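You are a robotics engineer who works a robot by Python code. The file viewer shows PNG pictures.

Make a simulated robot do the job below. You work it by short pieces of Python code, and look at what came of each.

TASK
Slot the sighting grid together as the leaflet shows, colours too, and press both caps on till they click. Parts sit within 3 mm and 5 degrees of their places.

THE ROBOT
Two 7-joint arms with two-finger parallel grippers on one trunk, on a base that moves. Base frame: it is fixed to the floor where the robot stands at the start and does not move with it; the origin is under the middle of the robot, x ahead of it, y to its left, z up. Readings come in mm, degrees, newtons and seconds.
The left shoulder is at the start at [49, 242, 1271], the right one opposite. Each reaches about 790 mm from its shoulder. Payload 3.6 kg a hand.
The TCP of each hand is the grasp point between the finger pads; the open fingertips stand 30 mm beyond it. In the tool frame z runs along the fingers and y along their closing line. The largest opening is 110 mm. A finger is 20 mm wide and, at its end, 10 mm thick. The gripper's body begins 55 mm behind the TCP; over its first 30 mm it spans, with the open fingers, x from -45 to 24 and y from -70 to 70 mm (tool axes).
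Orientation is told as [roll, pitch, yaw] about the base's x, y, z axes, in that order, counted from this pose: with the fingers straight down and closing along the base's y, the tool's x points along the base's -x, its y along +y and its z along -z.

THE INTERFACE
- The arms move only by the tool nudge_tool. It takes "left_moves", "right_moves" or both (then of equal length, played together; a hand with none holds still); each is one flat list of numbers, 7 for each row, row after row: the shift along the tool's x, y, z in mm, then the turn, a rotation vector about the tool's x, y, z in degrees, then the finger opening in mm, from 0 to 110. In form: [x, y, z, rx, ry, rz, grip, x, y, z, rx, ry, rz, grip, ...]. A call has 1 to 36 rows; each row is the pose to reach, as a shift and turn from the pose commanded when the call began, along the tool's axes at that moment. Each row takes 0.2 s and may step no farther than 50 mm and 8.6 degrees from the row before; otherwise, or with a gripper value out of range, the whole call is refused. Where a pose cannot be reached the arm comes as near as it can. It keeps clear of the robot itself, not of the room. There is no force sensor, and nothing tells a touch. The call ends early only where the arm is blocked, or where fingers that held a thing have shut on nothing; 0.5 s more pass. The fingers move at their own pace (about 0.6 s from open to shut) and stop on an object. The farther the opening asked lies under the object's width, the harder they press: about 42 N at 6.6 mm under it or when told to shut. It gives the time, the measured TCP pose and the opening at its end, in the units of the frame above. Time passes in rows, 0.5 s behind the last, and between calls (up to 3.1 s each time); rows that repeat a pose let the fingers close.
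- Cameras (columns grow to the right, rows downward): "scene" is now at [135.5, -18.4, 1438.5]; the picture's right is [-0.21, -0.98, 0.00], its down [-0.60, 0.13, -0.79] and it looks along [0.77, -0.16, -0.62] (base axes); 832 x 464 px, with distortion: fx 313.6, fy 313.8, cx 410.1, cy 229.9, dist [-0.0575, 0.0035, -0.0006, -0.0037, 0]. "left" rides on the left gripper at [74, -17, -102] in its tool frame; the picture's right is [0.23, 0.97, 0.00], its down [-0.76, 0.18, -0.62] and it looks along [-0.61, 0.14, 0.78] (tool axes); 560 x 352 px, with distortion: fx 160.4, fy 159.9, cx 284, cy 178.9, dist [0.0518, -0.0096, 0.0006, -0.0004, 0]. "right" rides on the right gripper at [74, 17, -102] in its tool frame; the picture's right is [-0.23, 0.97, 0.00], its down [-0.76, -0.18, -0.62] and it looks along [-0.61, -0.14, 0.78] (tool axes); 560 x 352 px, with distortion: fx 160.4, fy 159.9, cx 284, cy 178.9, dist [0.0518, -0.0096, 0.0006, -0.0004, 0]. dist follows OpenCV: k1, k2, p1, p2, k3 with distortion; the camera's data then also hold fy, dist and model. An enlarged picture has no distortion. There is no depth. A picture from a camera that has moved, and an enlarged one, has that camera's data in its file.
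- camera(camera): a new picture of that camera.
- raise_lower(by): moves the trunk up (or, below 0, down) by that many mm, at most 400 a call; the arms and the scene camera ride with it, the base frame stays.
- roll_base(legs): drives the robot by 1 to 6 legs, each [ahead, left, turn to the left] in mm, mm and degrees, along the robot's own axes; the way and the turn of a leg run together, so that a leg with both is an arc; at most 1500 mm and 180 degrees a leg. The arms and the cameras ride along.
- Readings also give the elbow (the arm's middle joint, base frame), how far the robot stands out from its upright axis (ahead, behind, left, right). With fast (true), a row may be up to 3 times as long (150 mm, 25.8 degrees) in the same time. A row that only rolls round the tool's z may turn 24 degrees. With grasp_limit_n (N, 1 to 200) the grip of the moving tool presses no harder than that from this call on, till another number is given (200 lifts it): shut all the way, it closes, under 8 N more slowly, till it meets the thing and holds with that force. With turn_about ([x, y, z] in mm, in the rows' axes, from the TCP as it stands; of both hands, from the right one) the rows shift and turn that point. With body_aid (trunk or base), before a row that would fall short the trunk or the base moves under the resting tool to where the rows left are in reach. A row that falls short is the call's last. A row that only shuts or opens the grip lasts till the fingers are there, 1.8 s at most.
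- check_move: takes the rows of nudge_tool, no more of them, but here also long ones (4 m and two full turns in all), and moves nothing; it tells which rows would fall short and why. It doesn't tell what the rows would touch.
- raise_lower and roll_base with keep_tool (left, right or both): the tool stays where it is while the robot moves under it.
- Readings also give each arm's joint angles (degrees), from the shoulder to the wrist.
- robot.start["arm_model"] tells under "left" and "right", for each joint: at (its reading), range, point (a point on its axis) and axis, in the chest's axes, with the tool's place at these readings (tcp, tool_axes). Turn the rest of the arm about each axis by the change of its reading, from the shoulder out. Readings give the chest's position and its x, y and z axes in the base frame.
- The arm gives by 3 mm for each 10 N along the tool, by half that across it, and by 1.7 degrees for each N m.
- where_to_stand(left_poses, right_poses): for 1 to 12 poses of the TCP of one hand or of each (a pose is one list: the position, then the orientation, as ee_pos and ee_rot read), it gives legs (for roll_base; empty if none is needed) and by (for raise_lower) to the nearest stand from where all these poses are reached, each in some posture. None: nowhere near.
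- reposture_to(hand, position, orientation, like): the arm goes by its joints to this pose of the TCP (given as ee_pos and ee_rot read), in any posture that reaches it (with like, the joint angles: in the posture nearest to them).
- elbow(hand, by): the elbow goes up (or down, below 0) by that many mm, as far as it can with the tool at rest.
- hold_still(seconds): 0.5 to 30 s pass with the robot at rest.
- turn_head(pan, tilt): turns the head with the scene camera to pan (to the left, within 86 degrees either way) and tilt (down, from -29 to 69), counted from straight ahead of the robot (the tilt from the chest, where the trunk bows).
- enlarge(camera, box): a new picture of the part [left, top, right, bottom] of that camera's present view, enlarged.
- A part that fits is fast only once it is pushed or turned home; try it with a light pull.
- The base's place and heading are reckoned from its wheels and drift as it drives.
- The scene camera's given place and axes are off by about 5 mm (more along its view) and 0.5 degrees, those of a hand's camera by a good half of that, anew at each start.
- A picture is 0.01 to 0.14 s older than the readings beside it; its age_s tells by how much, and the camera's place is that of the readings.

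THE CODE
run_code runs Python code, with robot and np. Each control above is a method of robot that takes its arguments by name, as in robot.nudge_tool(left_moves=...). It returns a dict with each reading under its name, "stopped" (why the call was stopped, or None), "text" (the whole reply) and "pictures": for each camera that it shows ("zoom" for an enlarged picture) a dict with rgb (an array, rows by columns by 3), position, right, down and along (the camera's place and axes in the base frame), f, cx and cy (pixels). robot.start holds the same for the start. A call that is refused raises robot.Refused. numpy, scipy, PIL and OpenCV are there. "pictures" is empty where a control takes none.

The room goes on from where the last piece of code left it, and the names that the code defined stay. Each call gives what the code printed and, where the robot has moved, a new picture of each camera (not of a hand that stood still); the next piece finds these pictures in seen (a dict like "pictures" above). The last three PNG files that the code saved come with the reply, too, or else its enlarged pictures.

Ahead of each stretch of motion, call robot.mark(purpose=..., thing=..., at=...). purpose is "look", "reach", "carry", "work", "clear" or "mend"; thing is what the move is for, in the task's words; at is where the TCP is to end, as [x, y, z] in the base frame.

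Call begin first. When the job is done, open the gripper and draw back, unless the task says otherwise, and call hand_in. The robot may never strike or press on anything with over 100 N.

Request:
begin()

```text
The code runs in /workdir/runs/start0.
t: 0.0
left_ee_pos: [371.5, 177.8, 1050.1]
left_ee_rot: [0.0, 0.1, 0.1]
left_finger_gap: 110.1
left_joint angles: [92.0, 47.8, -93.4, 125.1, -127.5, 104.7, -135.4]
left_elbow: [282.3, 454.2, 1260.4]
right_ee_pos: [451.7, -187.5, 1003.4]
right_ee_rot: [0.0, 0.0, -0.1]
right_finger_gap: 110.1
right_joint angles: [95.8, 41.1, -105.8, 104.9, -119.5, 89.7, -142.4]
right_elbow: [300.1, -425.9, 1270.4]
trunk travel left (down, up): [-386.0, 377.0]
robot x, y, heading: [-0.1, -1.8, 0.2]
stands out: [509.0, 270.0, 517.0, 496.0]
chest position: [29.8, 0.0, 1273.0]
chest axes: [[0.9967, 0.0, -0.0818], [0.0, 1.0, 0.0], [0.0818, 0.0, 0.9967]]
head pan, tilt: [-12.0, 38.1]
at 0 s; pictures: scene, right, left
```

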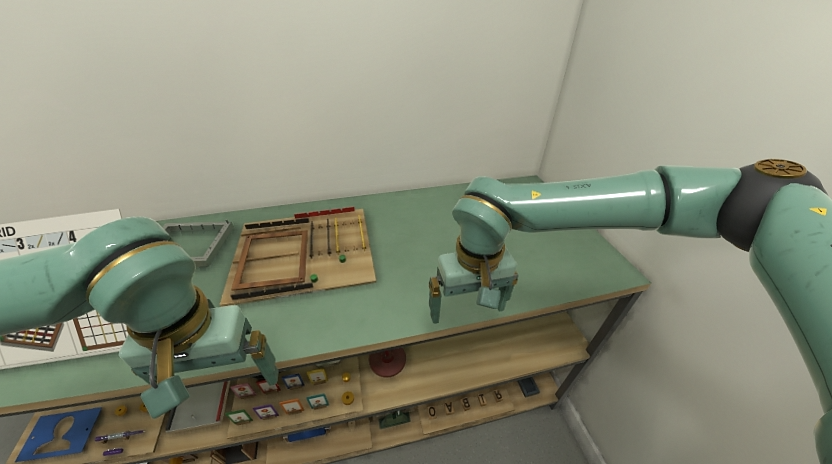

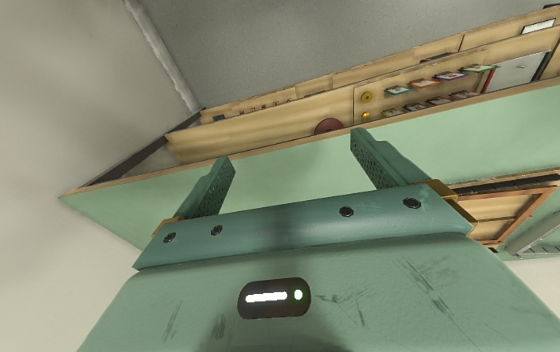

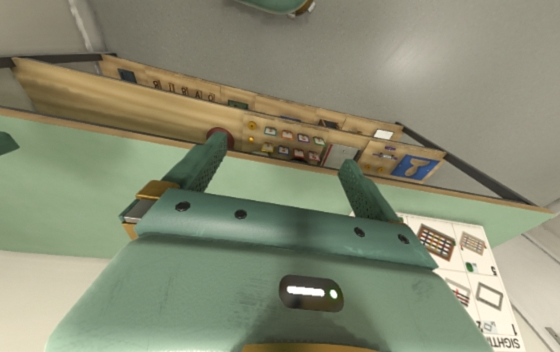

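```python
import json
print({k:(v if k not in('pictures',) else list(v.keys())) for k,v in robot.start.items()})
r=robot.enlarge(camera="scene", box=[210,190,390,310])
print({k:v for k,v in r['pictures']['zoom'].items() if k!='rgb'}, r['pictures']['zoom']['rgb'].shape)
r2=robot.enlarge(camera="scene", box=[0,190,240,380])
r3=robot.enlarge(camera="left", box=[390,200,560,352])
```

```text
{'stopped': None, 'text': 't: 0.0\nleft_ee_pos: [371.5, 177.8, 1050.1]\nleft_ee_rot: [0.0, 0.1, 0.1]\nleft_finger_gap: 110.1\nleft_joint angles: [92.0, 47.8, -93.4, 125.1, -127.5, 104.7, -135.4]\nleft_elbow: [282.3, 454.2, 1260.4]\nright_ee_pos: [451.7, -187.5, 1003.4]\nright_ee_rot: [0.0, 0.0, -0.1]\nright_finger_gap: 110.1\nright_joint angles: [95.8, 41.1, -105.8, 104.9, -119.5, 89.7, -142.4]\nright_elbow: [300.1, -425.9, 1270.4]\ntrunk travel left (down, up): [-386.0, 377.0]\nrobot x, y, heading: [-0.1, -1.8, 0.2]\nstands out: [509.0, 270.0, 517.0, 496.0]\nchest position: [29.8, 0.0, 1273.0]\nchest axes: [[0.9967, 0.0, -0.0818], [0.0, 1.0, 0.0], [0.0818, 0.0, 0.9967]]\nhead pan, tilt: [-12.0, 38.1]', 't': 0.0, 'left_ee_pos': [371.5, 177.8, 1050.1], 'left_ee_rot': [0.0, 0.1, 0.1], 'left_finger_gap': 110.1, 'left_joint angles': [92.0, 47.8, -93.4, 125.1, -127.5, 104.7, -135.4], 'left_elbow': [282.3, 454.2, 1260.4], 'right_ee_pos': [451.7, -187.5, 1003.4], 'right_ee_rot': [0.0, 0.0, -0.1], 'right_finger_gap': 110.1, 'right_joint angles': [95.8, 41.1, -105.8, 104.9, -119.5, 89.7, -142.4], 'right_elbow': [300.1, -425.9, 1270.4], 'trunk travel left (down, up)': [-386.0, 377.0], 'robot x, y, heading': [-0.1, -1.8, 0.2], 'stands out': [509.0, 270.0, 517.0, 496.0], 'chest position': [29.8, 0.0, 1273.0], 'chest axes': [[0.9967, 0.0, -0.0818], [0.0, 1.0, 0.0], [0.0818, 0.0, 0.9967]], 'head pan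, tilt': [-12.0, 38.1], 'pictures': ['scene', 'right', 'left'], 'arm_model': {'left': {'at': [91.95, 47.78, -93.35, 125.12, -127.49, 104.74, -135.35], 'range': [[-66.0, 170.0], [-23.0, 147.0], [-147.0, 147.0], [2.0, 144.0], [-164.0, 164.0], [-164.0, 164.0], [-172.0, 172.0]], 'point': [[19.4, 173.7, 0.2], [19.4, 241.7, 0.2], [82.2, 311.0, 2.4], [250.5, 453.2, 6.5], [299.2, 369.8, 2.8], [342.2, 178.9, -5.1], [346.7, 178.8, -59.9]], 'axis': [[0.0, -1.0, 0.0], [-0.0345, 0.0, 0.9994], [-0.6715, -0.7406, -0.0232], [-0.0088, 0.0393, -0.9992], [-0.2198, 0.9747, 0.0403], [0.5649, 0.6179, 0.5468], [-0.081, 0.0015, 0.9967]], 'slides': [False, False, False, False, False, False, False], 'tcp': [357.6, 178.6, -194.5], 'tool_axes': [[-0.9967, -0.0019, -0.081], [-0.0018, 1.0, -0.0016], [0.081, -0.0015, -0.9967]]}, 'right': {'at': [95.79, 41.09, -105.8, 104.85, -119.52, 89.65, -142.4], 'range': [[-66.0, 170.0], [-23.0, 147.0], [-147.0, 147.0], [2.0, 144.0], [-164.0, 164.0], [-164.0, 164.0], [-172.0, 172.0]], 'point': [[19.4, -173.7, 0.2], [19.4, -241.7, 0.2], [89.5, -303.2, 7.4], [272.4, -425.6, 18.0], [339.3, -358.6, -1.6], [426.0, -188.4, -44.6], [430.4, -188.4, -99.4]], 'axis': [[0.0, -1.0, 0.0], [0.1014, 0.0, -0.9948], [0.7497, -0.6573, 0.0764], [0.0805, 0.2052, 0.9754], [0.4427, 0.8694, -0.2195], [-0.4859, 0.686, -0.5416], [0.0815, -0.0001, -0.9967]], 'slides': [False, False, False, False, False, False, False], 'tcp': [441.5, -188.4, -233.9], 'tool_axes': [[-0.9967, -0.0002, -0.0815], [-0.0002, 1.0, -0.0001], [0.0815, -0.0001, -0.9967]]}}}
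{'position': array([ 135.5,  -18.4, 1438.5]), 'right': array([-2.074e-01, -9.782e-01,  1.000e-04]), 'down': array([-0.6046,  0.1281, -0.7861]), 'along': array([ 0.769 , -0.1631, -0.6181]), 'f': 1178.6, 'cx': 837.3, 'cy': 152.5, 'age_s': 0.102} (461, 832, 3)
at 0 s; pictures: 002_zoom.png, 003_zoom.png, 004_zoom.png
```

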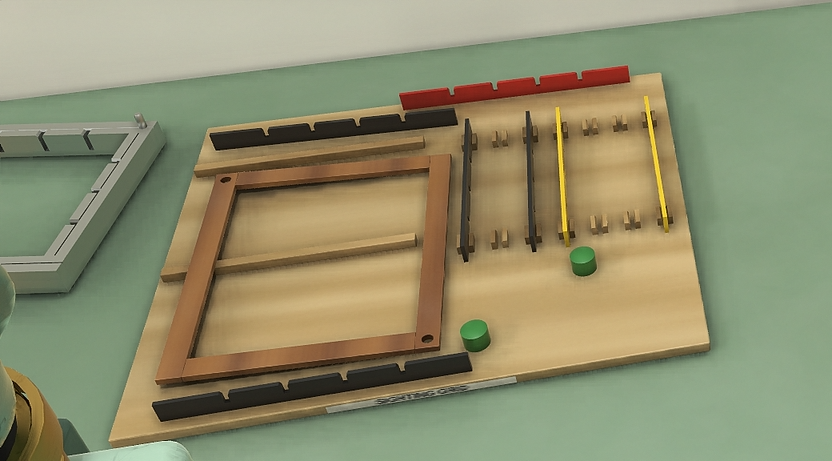

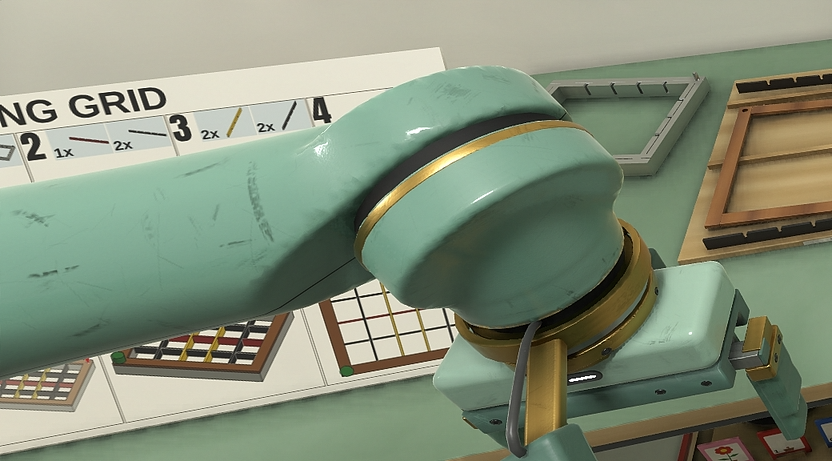

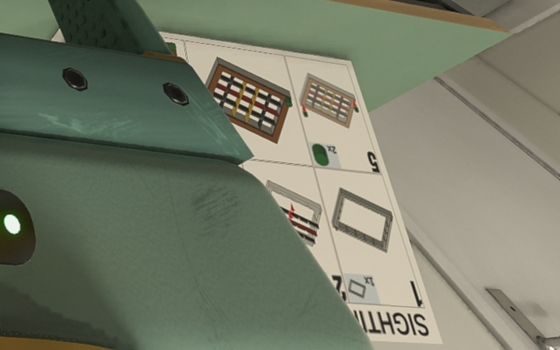

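```python
import cv2, numpy as np
from PIL import Image
from scipy.spatial.transform import Rotation as Rot
np.set_printoptions(precision=2, suppress=True, linewidth=160)
def ray(p,uv):
    u,v=uv
    if 'dist' in p and p['dist'] is not None:
        K=np.array([[p['f'],0,p['cx']],[0,p.get('fy',p['f']),p['cy']],[0,0,1.]])
        x,y=cv2.undistortPointsIter(np.array([[[u,v]]],float),K,np.array(p['dist'],float),None,None,(3,100,1e-9))[0,0]
    else:
        x,y=(u-p['cx'])/p['f'],(v-p['cy'])/p['f']
    d=np.array(p['along'])+x*np.array(p['right'])+y*np.array(p['down'])
    return np.array(p['position'],float),d/np.linalg.norm(d)
def onz(p,uv,z):
    o,d=ray(p,uv); return o+d*(z-o[2])/d[2]
def proj(p,X):
    X=np.atleast_2d(np.array(X,float))-np.array(p['position'])
    c=np.stack([X@np.array(p['right']),X@np.array(p['down']),X@np.array(p['along'])],1)
    K=np.array([[p['f'],0,p['cx']],[0,p.get('fy',p['f']),p['cy']],[0,0,1.]])
    D=np.array(p['dist'],float) if p.get('dist') is not None else np.zeros(5)
    return cv2.projectPoints(c.reshape(-1,1,3),np.zeros(3),np.zeros(3),K,D)[0].reshape(-1,2)
def tri(*obs):
    A=np.zeros((3,3));b=np.zeros(3);rs=[]
    for p,uv in obs:
        o,d=ray(p,uv);M=np.eye(3)-np.outer(d,d);A+=M;b+=M@o;rs.append((o,M))
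    X=np.linalg.solve(A,b)
    return X,[float(np.linalg.norm(M@(X-o))) for o,M in rs]
S0=robot.start['pictures']
for k in S0: print(k,{a:b for a,b in S0[k].items() if a!='rgb'})
print(tri((S0['scene'],(649,284)),(S0['right'],(58,197))))
z1=robot.enlarge(camera="scene", box=[590,250,690,310])['pictures']['zoom']
z2=robot.enlarge(camera="right", box=[30,165,130,228])['pictures']['zoom']
z3=robot.enlarge(camera="right", box=[420,160,560,270])['pictures']['zoom']
```

```text
scene {'position': array([ 135.5,  -18.4, 1438.5]), 'right': array([-0.21, -0.98,  0.  ]), 'down': array([-0.6 ,  0.13, -0.79]), 'along': array([ 0.77, -0.16, -0.62]), 'f': 313.6, 'cx': 410.1, 'cy': 229.9, 'fy': 313.8, 'dist': array([-0.06,  0.  , -0.  , -0.  ,  0.  ]), 'model': 'radial', 'age_s': 0.102}
right {'position': array([ 377.5, -171.7, 1104.7]), 'right': array([0.23, 0.97, 0.  ]), 'down': array([ 0.76, -0.18,  0.62]), 'along': array([ 0.61, -0.14, -0.78]), 'f': 160.4, 'cx': 284.0, 'cy': 178.9, 'fy': 159.9, 'dist': array([ 0.05, -0.01,  0.  , -0.  ,  0.  ]), 'model': 'radial', 'age_s': 0.116}
left {'position': array([ 298.7,  161.8, 1151. ]), 'right': array([-0.23,  0.97, -0.  ]), 'down': array([0.76, 0.18, 0.62]), 'along': array([ 0.61,  0.14, -0.78]), 'f': 160.4, 'cx': 284.0, 'cy': 178.9, 'fy': 159.9, 'dist': array([ 0.05, -0.01,  0.  , -0.  ,  0.  ]), 'model': 'radial', 'age_s': 0.09}
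(array([ 543.93, -784.8 ,  803.6 ]), [3.732515598892709, 3.7325155988925616])
at 0 s; pictures: 005_zoom.png, 006_zoom.png, 007_zoom.png
```

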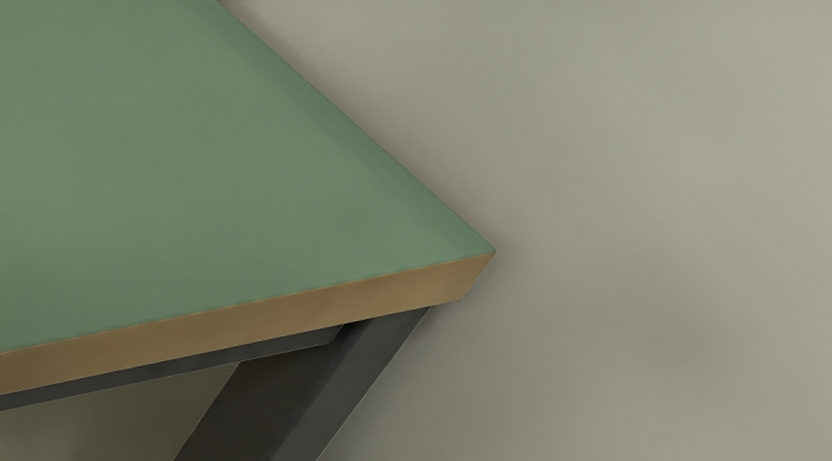

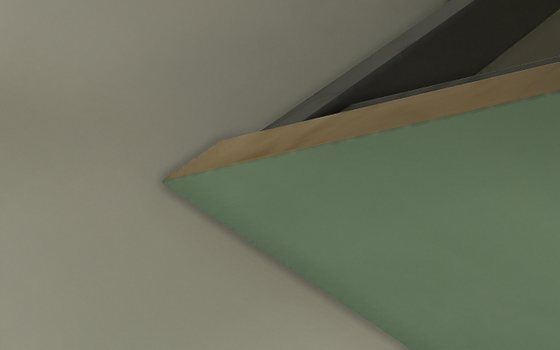

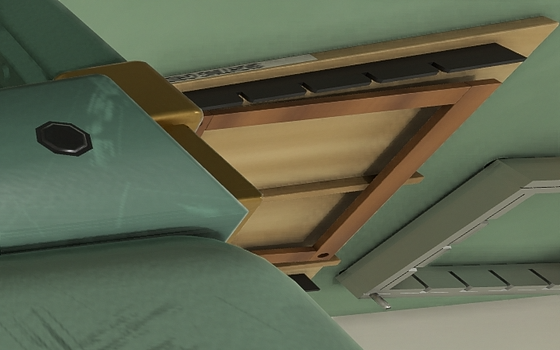

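```python
zb=r['pictures']['zoom']; zl=r2['pictures']['zoom']; zL=r3['pictures']['zoom']
print('table corner',tri((z1,(496,251)),(z2,(162,181))))
print('board corner',tri((zb,(109,441)),(z3,(558,24))))
print('hole',tri((zb,(225.5,179.5)),(z3,(323.5,255.5))))
print('ring corner',tri((zb,(156,380)),(z3,(500,83))))
print('pin top',tri((zb,(139,114.5)),(z3,(388,309))))
print('bar top end',tri((zb,(153,403)),(z3,(526,57))))
zt=803
for n,uv in dict(board_fl=(109,441),board_fr=(709,344),board_br=(661,73),board_bl=(208,128),cap1=(476,345),cap2=(583,270),red_l=(402,110),red_r=(628,82),frame_fr=(68,292),frame_br=(164,146)).items(): print(n,onz(zb,uv,zt+8))
for n,uv in dict(edge1=(100,397),edge2=(400,340),edge3=(640,285),back1=(400,191),back2=(200,214),leaf_br=(120,209)).items(): print(n,onz(S0['scene'],uv,zt))
for n,uv in dict(l1=(352,60),l2=(443,342)).items(): print(n,onz(zL,uv,zt))
```

```text
table corner (array([ 549.29, -802.41,  797.26]), [3.1408000129890183, 3.1408000129889246])
board corner (array([688.12, 332.06, 836.38]), [2.873044925327806, 2.8730449253280184])
hole (array([922.93, 301.75, 852.69]), [4.580452912512422, 4.5804529125126745])
ring corner (array([720.23, 307.11, 850.58]), [3.553498482459766, 3.553498482459717])
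pin top (array([1004.12,  377.55,  868.95]), [4.2507040989570655, 4.250704098957277])
bar top end (array([696.29, 302.63, 853.45]), [4.473614307586002, 4.47361430758597])
board_fl [715.45 347.55 811.  ]
board_fr [718.83 -48.52 811.  ]
board_br [1069.17  -46.62  811.  ]
board_bl [1065.89  353.35  811.  ]
cap1 [752.33 114.15 811.  ]
cap2 [814.34  36.32 811.  ]
red_l [1058.36  187.54  811.  ]
red_r [1060.66  -15.16  811.  ]
frame_fr [870.29 414.42 811.  ]
frame_br [1046.17  385.41  811.  ]
edge1 [517.26 542.61 803.  ]
edge2 [534.01 -79.77 803.  ]
edge3 [ 551.78 -759.79  803.  ]
back1 [1173.88 -198.48  803.  ]
back2 [1171.4   529.45  803.  ]
leaf_br [1274.31  849.85  803.  ]
l1 [609.78 922.4  803.  ]
l2 [2576.7  3851.66  803.  ]
at 0 s; pictures: none, as the robot has not moved
```

```python
poses=[[1010,80,880,0,0,90],[980,230,880,0,0,90],[700,210,880,0,0,90],[900,0,880,0,0,0],[930,480,880,0,0,-9],[975,475,880,0,0,81],[1004,377,900,0,0,0],[850,570,900,0,0,0]]
def show(r): print({k:v for k,v in r.items() if k not in('pictures','text')})
for name in ['left_poses','right_poses']:
    for sgn in (1,-1):
        ps=[p[:5]+[p[5] if p[5]<45 else (p[5] if sgn>0 else p[5]-180)] for p in poses]
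        try:
            w=robot.where_to_stand(**{name:ps}); print(name,sgn,w['text'] if w else w)
        except Exception as e: print(e)
for p in poses:
    w=robot.where_to_stand(left_poses=[p]); print(p,w['text'])
```

```text
left_poses 1 legs: [[225.0, 150.0, 0.0], [0.0, 0.0, -30.0]]
by: -300.0
left_poses -1 legs: [[225.0, 150.0, 0.0], [0.0, 0.0, -30.0]]
by: -300.0
right_poses 1 legs: [[225.0, 375.0, 0.0], [0.0, 0.0, 30.0]]
by: -300.0
right_poses -1 legs: [[225.0, 375.0, 0.0], [0.0, 0.0, 30.0]]
by: -300.0
[1010, 80, 880, 0, 0, 90] legs: [[225.0, 75.0, 0.0], [0.0, 0.0, -60.0]]
by: -300.0
[980, 230, 880, 0, 0, 90] legs: [[225.0, 75.0, 0.0], [0.0, 0.0, -30.0]]
by: -300.0
[700, 210, 880, 0, 0, 90] legs: [[150.0, 0.0, 0.0]]
by: -100.0
[900, 0, 880, 0, 0, 0] legs: [[225.0, -75.0, 0.0], [0.0, 0.0, -15.0]]
by: -300.0
[930, 480, 880, 0, 0, -9] legs: [[225.0, 225.0, 0.0], [0.0, 0.0, -30.0]]
by: -300.0
[975, 475, 880, 0, 0, 81] legs: [[225.0, 300.0, 0.0], [0.0, 0.0, -30.0]]
by: -300.0
[1004, 377, 900, 0, 0, 0] legs: [[225.0, 225.0, 0.0], [0.0, 0.0, -30.0]]
by: -300.0
[850, 570, 900, 0, 0, 0] legs: [[225.0, 225.0, 0.0], [0.0, 0.0, -15.0]]
by: -200.0
at 0 s; pictures: scene
```

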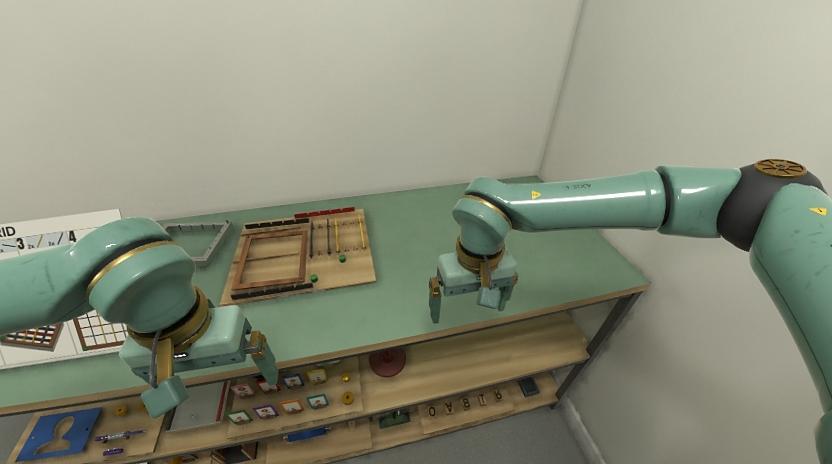

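```python
print('leaf cap',tri((zl,(118,358)),(zL,(289,101))))
print('leaf 2',tri((zl,(33,148)),(zL,(331,288))))
for z in (0,100,200,300,500,700): print(z,onz(S0['left'],(275,15),z))
for zt in (810,825):
    print(zt,[onz(S0['scene'],uv,zt) for uv in [(100,392),(400,337),(640,285)]])
    print(zt,[onz(S0['left'],uv,zt) for uv in [(100,131),(285,167),(480,203)]])
a=robot.enlarge(camera="left", box=[190,0,370,113])['pictures']['zoom']
b=robot.enlarge(camera="left", box=[210,90,370,190])['pictures']['zoom']
c=robot.enlarge(camera="scene", box=[230,320,490,464])['pictures']['zoom']
print(robot.check_move(right_moves=[-300,0,120,0,0,0,110])['text'])
print(robot.check_move(right_moves=[-250,-50,120,0,0,0,110])['text'])
print(robot.check_move(right_moves=[-200,-50,120,0,0,0,110])['text'])
```

```text
leaf cap (array([644.97, 779.2 , 870.2 ]), [3.4931728006897673, 3.4931728006898215])
leaf 2 (array([ 750.13,  788.07, 1040.1 ]), [1.89145043572127, 1.8914504357213375])
0 [188.47  89.17   0.  ]
100 [198.05  95.48 100.  ]
200 [207.63 101.79 200.  ]
300 [217.2 108.1 300. ]
500 [236.36 120.72 500.  ]
700 [255.51 133.34 700.  ]
810 [array([524.32, 541.76, 810.  ]), array([537.21, -80.5 , 810.  ]), array([ 547.2 , -751.62,  810.  ])]
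810 [array([ 525.23, -183.58,  810.  ]), array([523.72, 216.96, 810.  ]), array([518.24, 797.88, 810.  ])]
825 [array([515.04, 528.39, 825.  ]), array([527.62, -79.02, 825.  ]), array([ 537.37, -734.12,  825.  ])]
825 [array([ 515.27, -168.38,  825.  ]), array([513.82, 214.53, 825.  ]), array([508.58, 769.9 , 825.  ])]
right hand would fall short: row 1 (row 1: joint 7 at its end (1 is at the shoulder); short by 160.0 mm and 0.0 degrees; the last pose is in reach with the trunk moved by -300.0 mm; with body_aid the robot looks for a place from which the rows are in reach)
right hand would fall short: row 1 (row 1: joint 7 at its end (1 is at the shoulder); short by 118.0 mm and 0.0 degrees; the last pose is in reach with the trunk moved by -300.0 mm; with body_aid the robot looks for a place from which the rows are in reach)
right hand would fall short: row 1 (row 1: joint 7 at its end (1 is at the shoulder); short by 70.0 mm and 0.0 degrees; the last pose is in reach with the trunk moved by -150.0 mm; with body_aid the robot looks for a place from which the rows are in reach)
at 0 s; pictures: scene, 021_zoom.png, 022_zoom.png, 023_zoom.png
```

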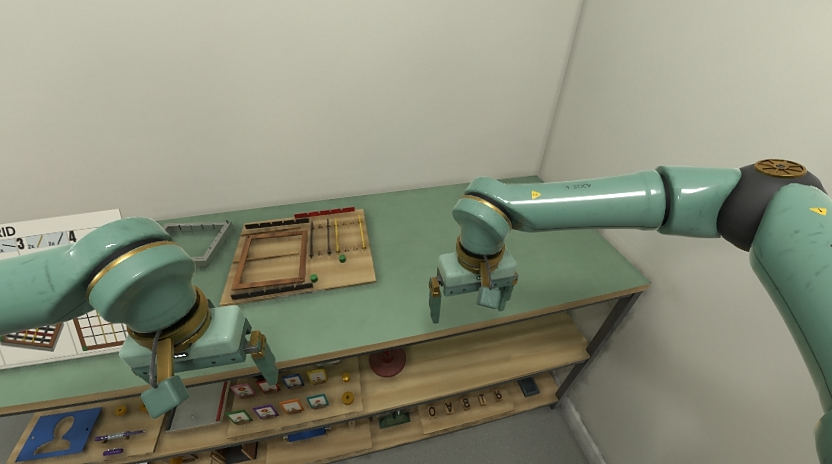

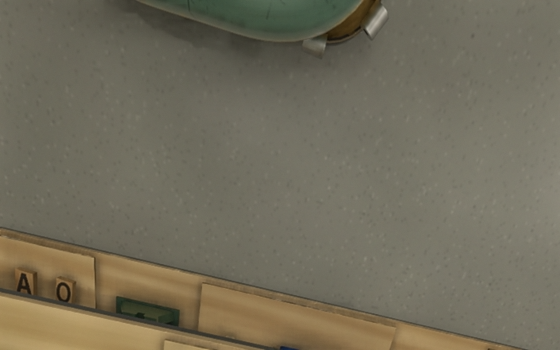

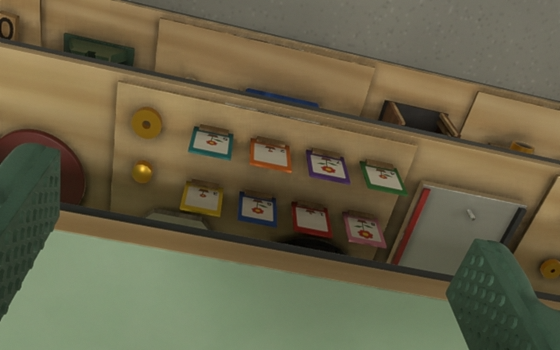

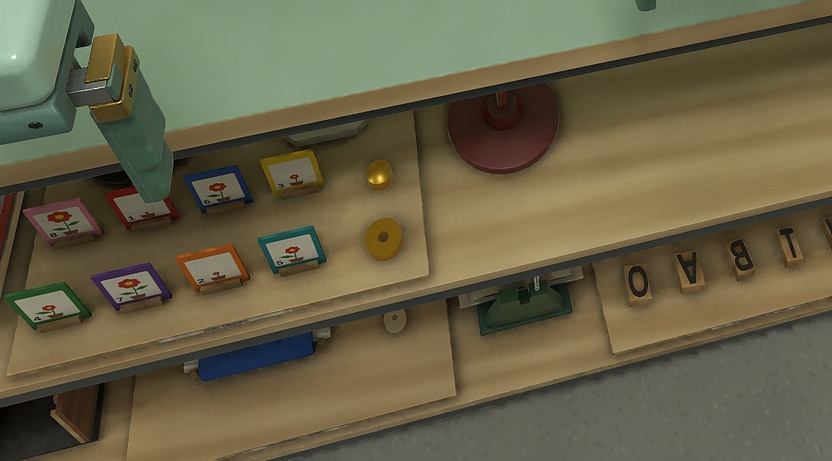

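```python
import re
for x in range(620,900,20):
    t=robot.check_move(right_moves=[-(x-451.7),-54,140,0,0,0,110])['text']
    print(x,t[t.find('degrees;')+9:][:170])
def onplane(p,uv,P0,n):
    o,d=ray(p,uv); return o+d*((np.array(P0)-o)@n)/(d@n)
nL=np.array([170,0,-105.]);nL/=np.linalg.norm(nL)
for uv in [(440,47),(446,68),(0,82),(0,453),(450,410)]: print(onplane(zl,uv,[645,779,870],nL))
for uv in [(352,60),(443,342),(170,33)]: print(onplane(zL,uv,[645,779,870],nL))
for uv in [(709,78),(556,80),(656,162)]: print(onz(zl,uv,848))
```

```text
620 the last pose is in reach with the trunk moved by -100.0 mm; with body_aid the robot looks for a place from which the rows are in reach)
640 the last pose is in reach with the trunk moved by -150.0 mm; with body_aid the robot looks for a place from which the rows are in reach)
660 the last pose is in reach with the trunk moved by -200.0 mm; with body_aid the robot looks for a place from which the rows are in reach)
680 the last pose is in reach with the trunk moved by -250.0 mm; with body_aid the robot looks for a place from which the rows are in reach)
700 the last pose is in reach with the trunk moved by -300.0 mm; with body_aid the robot looks for a place from which the rows are in reach)
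720 the last pose is in reach with the trunk moved by -200.0 mm; with body_aid the robot looks for a place from which the rows are in reach)
740 the last pose is in reach with the trunk moved by -250.0 mm; with body_aid the robot looks for a place from which the rows are in reach)
760 the last pose is in reach with the trunk moved by -300.0 mm; with body_aid the robot looks for a place from which the rows are in reach)
780 no clear posture reaches the last pose from here; it does with the base 100.0 mm ahead and 0.0 to the left and the trunk moved by -300.0; with body_aid the robot looks fo
800 no clear posture reaches the last pose from here; it does with the base 100.0 mm ahead and 0.0 to the left and the trunk moved by -300.0; with body_aid the robot looks fo
820 no clear posture reaches the last pose from here; it does with the base 200.0 mm ahead and 0.0 to the left and the trunk moved by -150.0; with body_aid the robot looks fo
840 no clear posture reaches the last pose from here; it does with the base 200.0 mm ahead and 0.0 to the left and the trunk moved by -150.0; with body_aid the robot looks fo
860 no clear posture reaches the last pose from here; it does with the base 200.0 mm ahead and 0.0 to the left and the trunk moved by -300.0; with body_aid the robot looks fo
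880 no clear posture reaches the last pose from here; it does with the base 200.0 mm ahead and 0.0 to the left and the trunk moved by -300.0; with body_aid the robot looks fo
[ 775.9   471.49 1081.93]
[ 765.48  470.51 1065.07]
[ 780.38  798.94 1089.19]
[610.47 878.45 814.09]
[592.25 532.59 784.59]
[606.13 913.5  807.08]
[ 773.74  931.26 1078.43]
[609.55 610.49 812.6 ]
[1024.81  369.19  848.  ]
[1065.39  583.93  848.  ]
[851.28 393.19 848.  ]
at 0 s; pictures: scene
```

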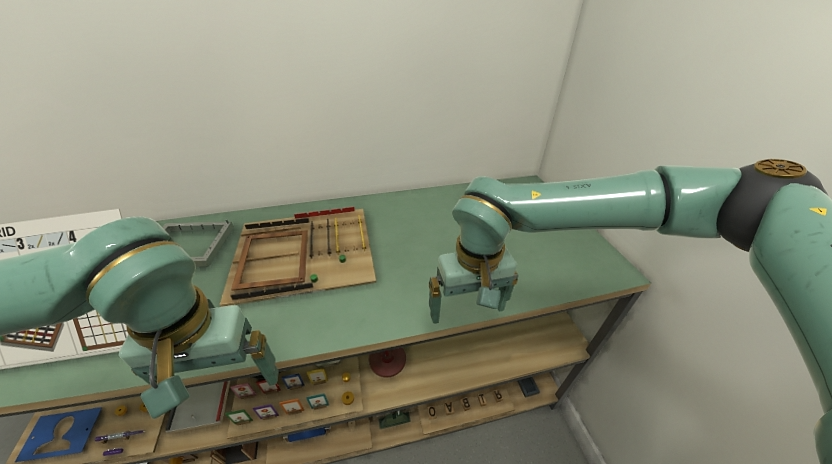

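```python
from scipy.optimize import least_squares
AM=robot.start['arm_model']
R_DOWN=np.diag([-1.,1,-1])
def rpy2R(r): return Rot.from_euler('xyz',r,degrees=True).as_matrix()@R_DOWN
def R2rpy(R): return Rot.from_matrix(R@R_DOWN.T).as_euler('xyz',degrees=True)
def rod(a,t):
    K=np.array([[0,-a[2],a[1]],[a[2],0,-a[0]],[-a[1],a[0],0]]);return np.eye(3)+np.sin(t)*K+(1-np.cos(t))*K@K
MM={h:dict(P=np.array(AM[h]['point']),A=np.array(AM[h]['axis'])/np.linalg.norm(AM[h]['axis'],axis=1)[:,None],at=np.array(AM[h]['at']),rng=np.array(AM[h]['range']),tcp=np.array(AM[h]['tcp']),T=np.array(AM[h]['tool_axes']).T) for h in AM}
def fk(q,chest,h='right'):
    m=MM[h];R=chest[1].copy();t=chest[0].copy();pts=[]
    for i in range(7):
        pts.append(R@m['P'][i]+t)
        Ri=rod(m['A'][i],np.radians(q[i]-m['at'][i]))
        t=t+R@(m['P'][i]-Ri@m['P'][i]);R=R@Ri
    return R@m['tcp']+t,R@m['T'],np.array(pts)
def chest_of(r): return (np.array(r['chest position'],float),np.array(r['chest axes']).T)
print(fk(robot.start['right_joint angles'],chest_of(robot.start)))
def chest_guess(x,y,hd,d):
    p=4.7+0.068*d
    Rz=Rot.from_euler('z',hd,degrees=True).as_matrix()
    return (np.array([x,y,1273-d])+Rz@[364*np.sin(np.radians(p)),0,0],Rz@Rot.from_euler('y',p,degrees=True).as_matrix())
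def ik(p,R,chest,q0,ez=None,h='right',w=0.02):
    m=MM[h]
    def f(q):
        a,B,pts=fk(q,chest,h)
        e=[a-p,np.degrees(Rot.from_matrix(B@R.T).as_rotvec())*3,w*(q-q0)]
        if ez is not None: e.append([0.05*(pts[3][2]-ez)])
        return np.concatenate(e)
    s=least_squares(f,np.clip(q0,m['rng'][:,0]+.1,m['rng'][:,1]-.1),bounds=(m['rng'][:,0],m['rng'][:,1]),max_nfev=60)
    return s.x,np.linalg.norm(s.fun[:6])
LEAF=np.array([[610+(776-610)*s,y,814+(1082-814)*s] for s in np.linspace(0,1,20) for y in np.arange(470,700,15)])
def segd(a,b,P):
    t=np.clip((P-a)@(b-a)/((b-a)@(b-a)),0,1);return np.linalg.norm(P-a-t[:,None]*(b-a),axis=1).min()
tests=dict(near=[700,205,865,90],farb=[985,220,865,90],red=[1020,83,865,90],sl_near=[915,495,865,81],sl_far=[1000,480,865,81],rod1=[885,128,865,0],rod4=[885,-22,865,0],sl_l=[967,547,865,-9],sl_r=[948,430,865,-9],cap1=[725,108,860,45],pin1=[1010,378,880,45],pin2=[890,595,880,81])
for st in [(225,250,45,270),(225,300,30,300)]:
    ch=chest_guess(*st);print(st,fk(MM['right']['at'],ch)[2][1])
    for n,t in tests.items():
        for q0 in (MM['right']['at'],np.array([96,41,-105,105,20,-90,0.])):
            q,e=ik(np.array(t[:3],float),rpy2R([0,0,t[3]]),ch,q0,ez=1080)
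            pts=fk(q,ch)[2]
            print(' ',n,q.round(0),round(e,1),pts[3].round(0),round(min(segd(pts[3],pts[5],LEAF),segd(pts[1],pts[3],LEAF))))
```

```text
(array([ 450.35, -188.37, 1003.83]), array([[-1., -0., -0.],
       [-0.,  1., -0.],
       [ 0., -0., -1.]]), array([[  49.15, -173.7 , 1271.61],
       [  49.15, -241.7 , 1271.61],
       [ 119.6 , -303.21, 1273.07],
       [ 302.74, -425.64, 1268.7 ],
       [ 367.77, -358.6 , 1243.7 ],
       [ 450.56, -188.33, 1193.78],
       [ 450.41, -188.34, 1138.8 ]]))
(225, 250, 45, 270) [509.4  192.59 995.59]
  near [ 170.   63. -147.  144. -105.  105. -172.] 114.4 [ 775.   76. 1114.] 134
  near [  78.  114.  -47.  144.  147. -105.   22.] 29.1 [ 661.  -70. 1075.] 263
  farb [   5.  147.  -33.  117. -105.   11. -172.] 98.5 [ 712.  136. 1228.] 289
  farb [ 169.   77. -147.   86.  136. -109.   -7.] 0.1 [ 769.   27. 1052.] 327
  red [ -21.  147.  -55.   70. -136.  -74.  -95.] 0.3 [ 774.  188. 1164.] 290
  red [ 119.   90.  -84.   70.  130. -126.  -21.] 0.0 [ 750.   -8. 1002.] 331
  sl_near [ 156.   37. -147.  100.  -95.   62. -172.] 72.2 [ 778.  214. 1155.] 72
  sl_near [ 135.   42. -115.   76.  139. -101.   25.] 0.0 [ 810.  226. 1076.] 122
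  sl_far [ 152.   41. -147.   92. -102.   59. -172.] 98.9 [ 792.  204. 1131.] 124
  sl_far [ 132.   35. -123.   48.  148. -102.    4.] 0.1 [ 805.  266. 1068.] 160
  rod1 [  73.  114.  -53.  112. -108.  102. -164.] 0.0 [ 670.  -64. 1076.] 331
  rod1 [ -66.   73.  100.  112.  138. -125.   94.] 0.0 [ 681.  -70. 1000.] 331
  rod4 [  63.  133.  -67.  107.  -91.   75. -172.] 30.3 [ 603.  -63. 1151.] 331
  rod4 [ -66.   59.  100.   98.  136. -126.   67.] 0.0 [ 613. -103.  998.] 331
  sl_l [ 131.   23. -128.   41.  -87.  101. -146.] 0.1 [ 784.  323. 1070.] 101
  sl_l [ 130.   24. -125.   42.  153. -102.   97.] 0.1 [ 786.  321. 1067.] 103
  sl_r [ 139.   51. -120.   78. -104.  101. -135.] 0.0 [ 812.  176. 1076.] 172
  sl_r [ 139.   51. -121.   78.  139. -101.  107.] 0.0 [ 811.  176. 1078.] 172
  cap1 [  49.  142.  -52.  144.  -91.   63. -172.] 53.5 [ 596.  -15. 1213.] 320
  cap1 [ 92. 137. -68. 144. 136. -99.  39.] 2.8 [ 536. -108. 1081.] 331
  pin1 [ 157.   52. -147.   86.  -96.   79. -172.] 53.8 [ 792.  141. 1120.] 197
  pin1 [ 139.   52. -122.   64.  142. -106.   41.] 0.0 [ 812.  167. 1074.] 234
  pin2 [ 148.   26. -137.   88.  -90.   65. -172.] 74.2 [ 769.  284. 1146.] 24
  pin2 [ 130.   23. -112.   55.  145. -106.   26.] 0.0 [ 782.  326. 1073.] 60
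(225, 300, 30, 300) [494.86 176.71 964.95]
  near [ 170.   53. -135.  144.  -98.   97. -172.] 105.0 [ 729.   40. 1121.] 167
  near [  37.  111.    4.  144.  149. -100.   22.] 11.5 [ 644.  -72. 1082.] 266
  farb [ 163.   59. -147.  115. -130.   72. -172.] 153.5 [ 741.   20. 1079.] 234
  farb [ 155.   56. -135.   79.  144. -102.  -15.] 0.0 [ 757.   42. 1072.] 327
  red [ -16.  147.  -23.   63. -164.  -80.  -74.] 2.1 [ 747.  115. 1140.] 342
  red [ 161.   62. -147.   64.  147. -104.  -37.] 0.0 [ 740.    8. 1062.] 343
  sl_near [ 156.   22. -139.   98.  -90.   59. -172.] 83.2 [ 750.  210. 1144.] 68
  sl_near [ 139.   22. -117.   66.  148. -101.   18.] 0.0 [ 782.  238. 1073.] 114
  sl_far [ 155.   21. -147.   89.  -91.   49. -172.] 107.8 [ 754.  216. 1137.] 116
  sl_far [ 133.   10. -129.   29.  164. -108.   -4.] 0.4 [ 772.  300. 1041.] 136
  rod1 [ 170.   86. -131.  108. -128.  127. -172.] 6.2 [686. -70. 991.] 343
  rod1 [ 170.   86. -131.  107.  143. -128.   97.] 0.3 [685. -71. 990.] 343
  rod4 [  46.  125.  -39.  105.  -90.   80. -172.] 33.3 [ 594.  -73. 1127.] 343
  rod4 [  56.  115.  -38.   96.  142. -101.   51.] 0.0 [ 605.  -95. 1076.] 343
  sl_l [ 127.   -2. -122.   14.  -94.  115. -165.] 2.8 [ 742.  362. 1016.] 78
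  sl_l [ 121.   -7.  -26.    7.   72. -126.   94.] 2.8 [ 735.  371. 1021.] 69
  sl_r [ 141.   30. -121.   69.  -94.  100. -140.] 0.0 [ 788.  190. 1075.] 167
  sl_r [ 141.   30. -121.   69.  148. -100.  101.] 0.0 [ 787.  190. 1077.] 167
  cap1 [  45.  134.  -26.  144.  -90.   74. -172.] 52.6 [ 570.  -47. 1171.] 317
  cap1 [ 76. 123. -43. 141. 143. -99.  40.] 0.0 [ 539. -112. 1079.] 343
  pin1 [ 153.   36. -138.   82.  -90.   76. -172.] 63.2 [ 770.  144. 1112.] 190
  pin1 [ 140.   30. -125.   53.  153. -105.   34.] 0.1 [ 790.  190. 1070.] 222
  pin2 [ 149.   12. -127.   84.  -90.   66. -172.] 86.2 [ 749.  272. 1122.] 21
  pin2 [ 136.   -0. -120.   39.  160. -107.   16.] 0.1 [ 739.  348. 1061.] 37
at 0 s; pictures: none, as the robot has not moved
```

```python
Z={}
def zoom(name,cam,cx,cy,k=6):
    W,H=(832,464) if cam=='scene' else (560,352)
    w,h=W/k,H/k
    l=min(max(cx-w/2,0),W-w);t=min(max(cy-h/2,0),H-h)
    p=robot.enlarge(camera=cam,box=[int(round(l)),int(round(t)),int(round(l+w)),int(round(t+h))])['pictures']['zoom']
    Z[name]=p;return p
zoom('s0a','scene',275,270);zoom('s0b','scene',320,235);zoom('s0c','scene',200,243)
```

```text
at 0 s; pictures: 043_zoom.png, 044_zoom.png, 045_zoom.png
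```

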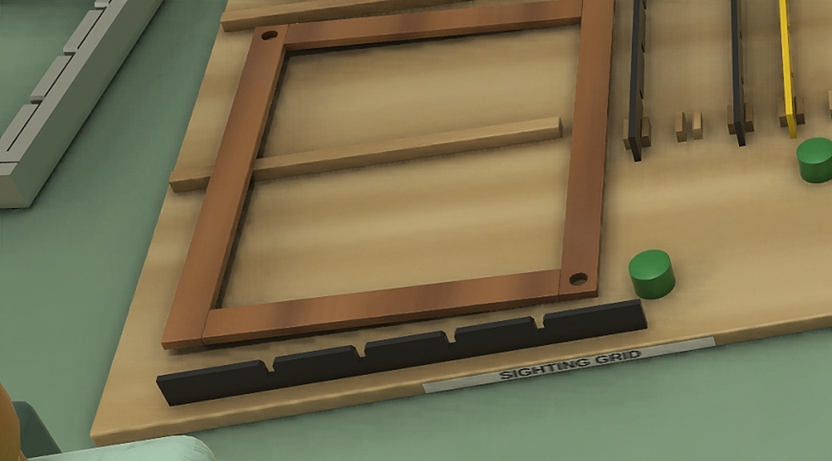

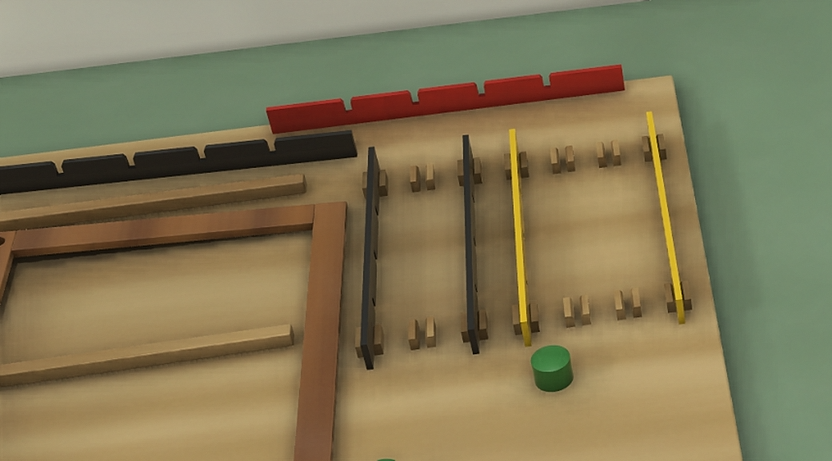

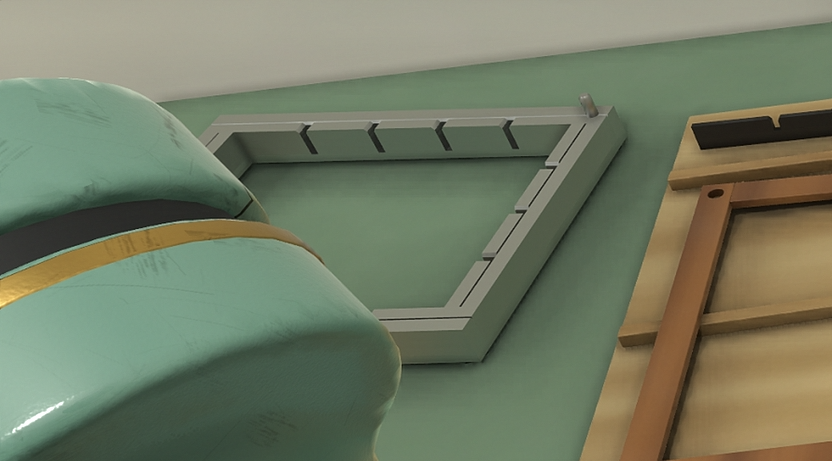

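```python
from scipy.spatial.transform import Slerp
LOG=[]
st={'r':robot.start}
def sync(r):
    st['r']=r; st['p']=np.array(r['right_ee_pos'],float); st['R']=rpy2R(r['right_ee_rot'])
sync(robot.start); st['g']=110
def rep(r):
    print('t',r['t'],'pos',r['right_ee_pos'],'rot',r['right_ee_rot'],'gap',r['right_finger_gap'],'| cmd',st['p'],R2rpy(st['R']),'| q',r['right_joint angles'],'elbow',r['right_elbow'],'stopped',r['stopped'])
def asR(x): 
    x=np.array(x,float); return x if x.shape==(3,3) else rpy2R(x)
def plan(wps,p0=None,R0=None,g0=None):
    # wps: (pos, rot, grip, step_mm); straight pieces, corners rounded by the arm's lag
    p=st['p'] if p0 is None else p0; R=st['R'] if R0 is None else R0; g=st['g'] if g0 is None else g0
    out=[]
    for w in wps:
        p1=np.array(w[0],float);R1=R if w[1] is None else asR(w[1]);g1=g if w[2] is None else w[2];step=w[3] if len(w)>3 else 40
        rv=Rot.from_matrix(R1@R.T).as_rotvec()
        n=max(1,int(np.ceil(max(np.linalg.norm(p1-p)/step,np.degrees(np.linalg.norm(rv))/8.3)-1e-6)))
        for i in range(1,n+1):
            s=i/n; out.append((p+(p1-p)*s,Rot.from_rotvec(rv*s).as_matrix()@R,g1))
        p,R,g=p1,R1,g1
    return out
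def rows_of(path):
    rows=[]
    for p,R,g in path:
        rows+=list(st['R'].T@(p-st['p']))+list(np.degrees(Rot.from_matrix(st['R'].T@R).as_rotvec()))+[g]
    return [float(x) for x in rows]
def chk(path): 
    t=robot.check_move(right_moves=rows_of(path))['text']; print(len(path),'rows:',t); return t
def run(path,**kw):
    r=robot.nudge_tool(right_moves=rows_of(path),**kw)
    st['p'],st['R'],st['g']=path[-1][0].copy(),path[-1][1].copy(),path[-1][2]; st['r']=r
    LOG.append((st['p'].copy(),st['R'].copy(),{k:v for k,v in r.items() if k!='pictures'}))
    rep(r)
    if r['stopped'] or 'short' in r['text']: print(r['text'])
    return r
pth=plan([([305,-368,1010],[0,0,-135],40,40)])
chk(pth)
ch=chest_of(robot.start)
q=MM['right']['at']
for p,R,g in pth[::3]+pth[-1:]:
    q,e=ik(p,R,ch,q);print(q.round(0),round(e,1),fk(q,ch)[2][3])
```

```text
17 rows: every row is in reach
[  95.   43. -105.  107. -121.   90. -135.] 0.0 [ 294.93 -435.92 1266.48]
[  93.   51. -103.  114. -124.   93. -112.] 0.0 [ 265.79 -467.74 1260.54]
[  91.   59. -101.  120. -127.   94.  -91.] 0.0 [ 231.77 -495.76 1255.79]
[  89.   68.  -99.  125. -129.   95.  -71.] 0.0 [ 193.25 -519.3  1253.65]
[  88.   76.  -98.  129. -130.   96.  -51.] 0.0 [ 150.94 -537.52 1255.05]
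[  87.   85.  -98.  132. -130.   95.  -33.] 0.0 [ 105.91 -549.57 1259.74]
[  86.   88.  -98.  133. -129.   94.  -27.] 0.0 [  90.53 -552.08 1261.74]
at 0 s; pictures: scene
```

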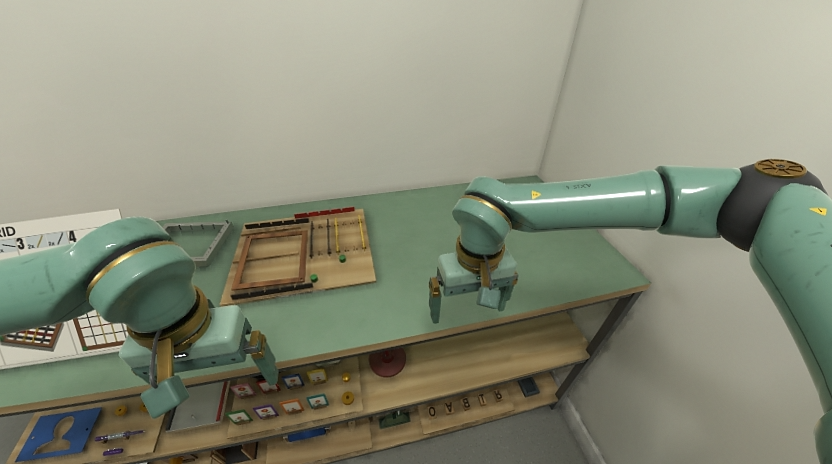

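```python
robot.mark(purpose="reach",thing="first black slat of the sighting grid",at=[697,205,1010])
r=run(pth)
r=robot.roll_base(legs=[[0,0,45]]); sync(r); print(r['text'])
S1=r['pictures']
```

```text
t 3.9 pos [304.0, -369.3, 1009.6] rot [0.0, 0.1, -134.9] gap 39.4 | cmd [ 305. -368. 1010.] [   0.    0. -135.] | q [82.9, 87.8, -94.1, 132.8, -129.5, 94.2, -27.1] elbow [87.3, -552.7, 1261.6] stopped None
t: 6.2
left_ee_pos: [134.3, 389.8, 1050.7]
left_ee_rot: [-0.2, 0.1, 45.2]
left_finger_gap: 110.1
left_joint angles: [92.0, 47.9, -93.3, 125.1, -127.4, 104.7, -135.4]
left_elbow: [-120.8, 517.9, 1260.5]
right_ee_pos: [476.3, -44.3, 1009.1]
right_ee_rot: [0.0, -0.1, -89.6]
right_finger_gap: 39.4
right_joint angles: [82.9, 87.6, -94.1, 132.8, -129.6, 94.2, -27.1]
right_elbow: [456.6, -323.5, 1258.8]
trunk travel left (down, up): [-386.0, 377.0]
robot x, y, heading: [-0.1, 0.9, 44.7]
stands out: [430.0, 322.0, 517.0, 618.0]
chest position: [21.3, 21.2, 1273.3]
chest axes: [[0.7036, 0.7059, -0.0817], [-0.7083, 0.7059, -0.0003], [0.0575, 0.0581, 0.9967]]
head pan, tilt: [-12.0, 38.1]
at 6 s; pictures: scene, right, left
```

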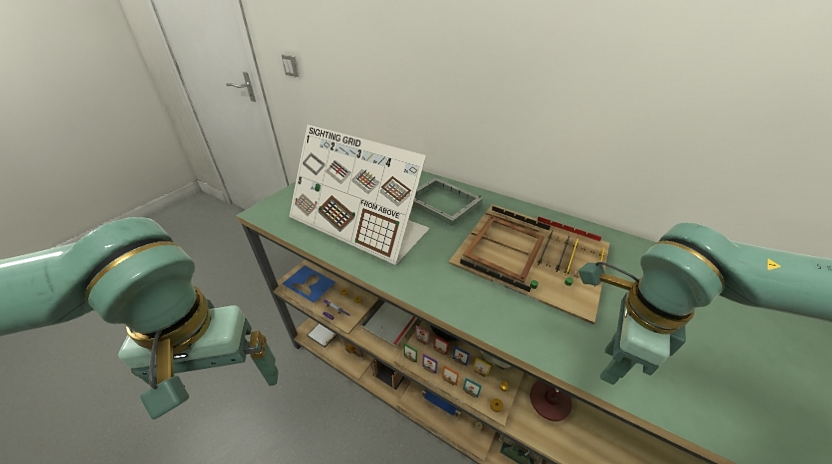

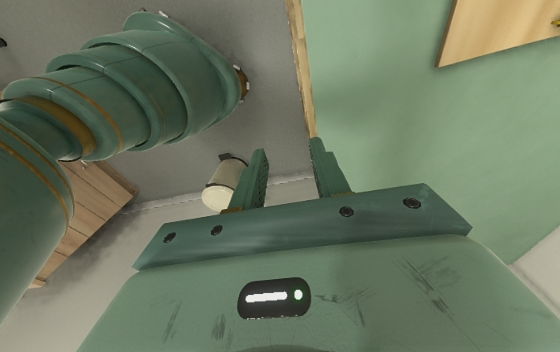

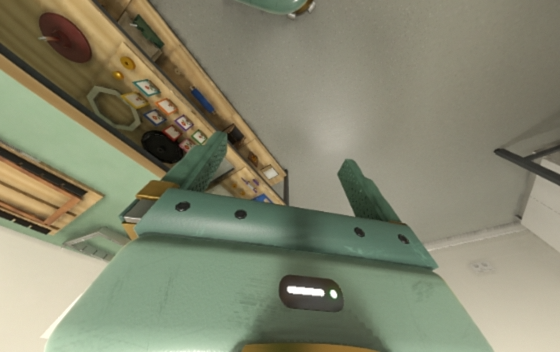

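```python
zoom('s1board','scene',505,250);zoom('s1rods','scene',560,255)
zoom('s1a','scene',360,170);zoom('s1b','scene',352,222);zoom('s1c','scene',450,205)
print(S1['right']['position'],[onz(S1['right'],uv,820) for uv in [(300,5),(310,80),(317,135)]])
print([onz(S1['scene'],uv,820) for uv in [(238,215),(400,295),(600,415)]])
print([onz(S1['right'],uv,30) for uv in [(250,88),(163,12)]])
```

```text
Traceback (most recent call last):
  File "code11", line 4, in <module>
    print(S1['right']['position'],[onz(S1['right'],uv,820) for uv in [(300,5),(310,80),(317,135)]])
          ~~^^^^^^^^^
KeyError: 'right'
at 6 s; pictures: 053_zoom.png, 054_zoom.png, 055_zoom.png
```

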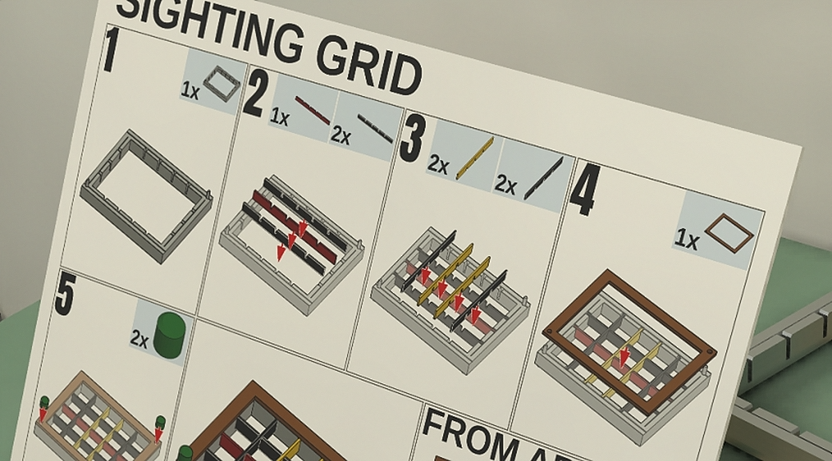

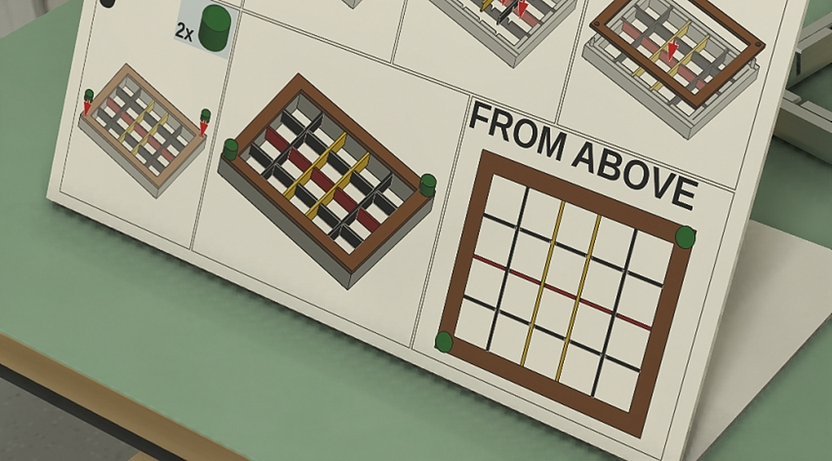

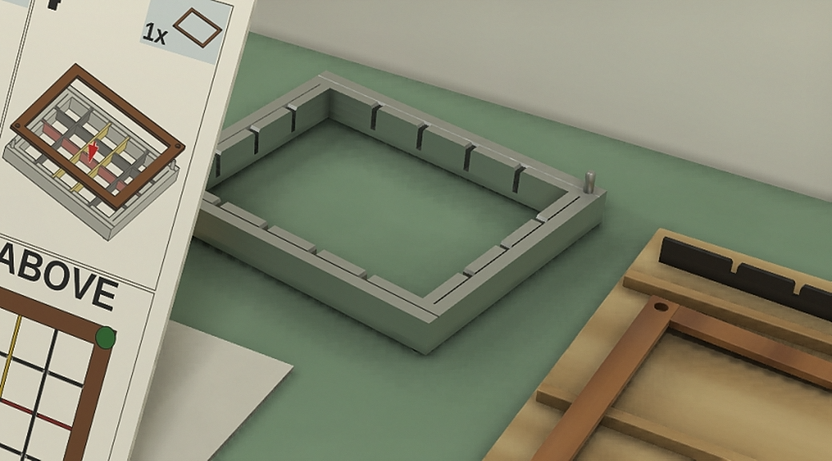

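```python
def snap(c): return robot.camera(camera=c)['pictures'][c]
S1={c:snap(c) for c in('scene','right','left')}
print(S1['right']['position'],[onz(S1['right'],uv,820) for uv in [(300,5),(310,80),(317,135)]])
print([onz(S1['scene'],uv,820) for uv in [(238,215),(400,295),(600,415)]])
print([onz(S1['right'],uv,30) for uv in [(250,88),(163,12)]])
zz=zoom('r1corner','right',440,60)
print('board corner',tri((S1['right'],(439,66)),(zb,(709,344))))
zz=zoom('l1','left',70,215,3.5)
zz=zoom('r1base','right',160,80,2.2)
```

```text
[ 492.6   30.1 1112.4] [array([520.64,  63.75, 820.  ]), array([523.49, -15.39, 820.  ]), array([ 525.74, -106.77,  820.  ])]
[array([ 513.22, 1053.19,  820.  ]), array([530.45, 388.67, 820.  ]), array([492.66, -93.69, 820.  ])]
[array([258.78, -99.01,  30.  ]), array([-19.09, 267.39,  30.  ])]
board corner (array([712.99, -46.75, 814.05]), [2.6897990802672216, 2.689799080267288])
at 6 s; pictures: 059_zoom.png, 060_zoom.png, 061_zoom.png
```

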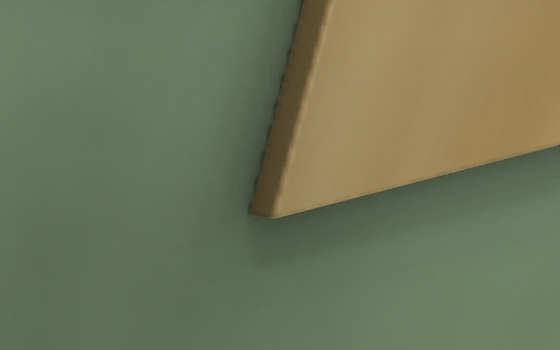

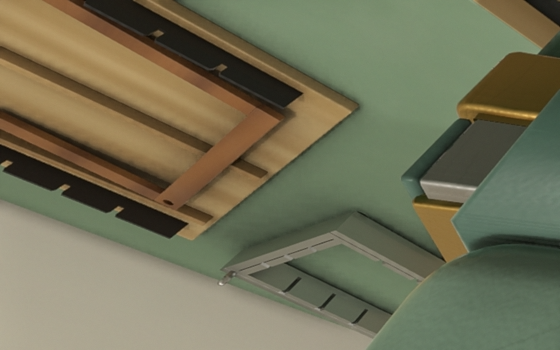

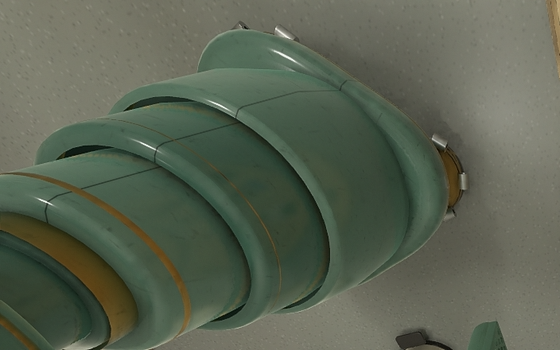

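```python
r=robot.roll_base(legs=[[359,28,0]]); sync(r); print(r['text'])
S2={c:snap(c) for c in('scene','right','left')}
```

```text
t: 10.6
left_ee_pos: [360.2, 657.3, 1050.7]
left_ee_rot: [-0.1, 0.1, 45.5]
left_finger_gap: 110.1
left_joint angles: [92.0, 47.8, -93.4, 125.1, -127.4, 104.8, -135.4]
left_elbow: [101.9, 786.9, 1259.3]
right_ee_pos: [704.2, 227.1, 1009.2]
right_ee_rot: [0.0, 0.1, -89.4]
right_finger_gap: 39.4
right_joint angles: [82.9, 87.7, -94.1, 132.8, -129.6, 94.1, -27.1]
right_elbow: [681.3, -55.8, 1261.7]
trunk travel left (down, up): [-386.0, 377.0]
robot x, y, heading: [225.2, 266.4, 45.4]
stands out: [430.0, 317.0, 517.0, 618.0]
chest position: [246.4, 289.0, 1272.5]
chest axes: [[0.6999, 0.7096, -0.0812], [-0.712, 0.7022, -0.0001], [0.057, 0.0579, 0.9967]]
head pan, tilt: [-12.0, 38.1]
at 11 s; pictures: scene, right, left
```

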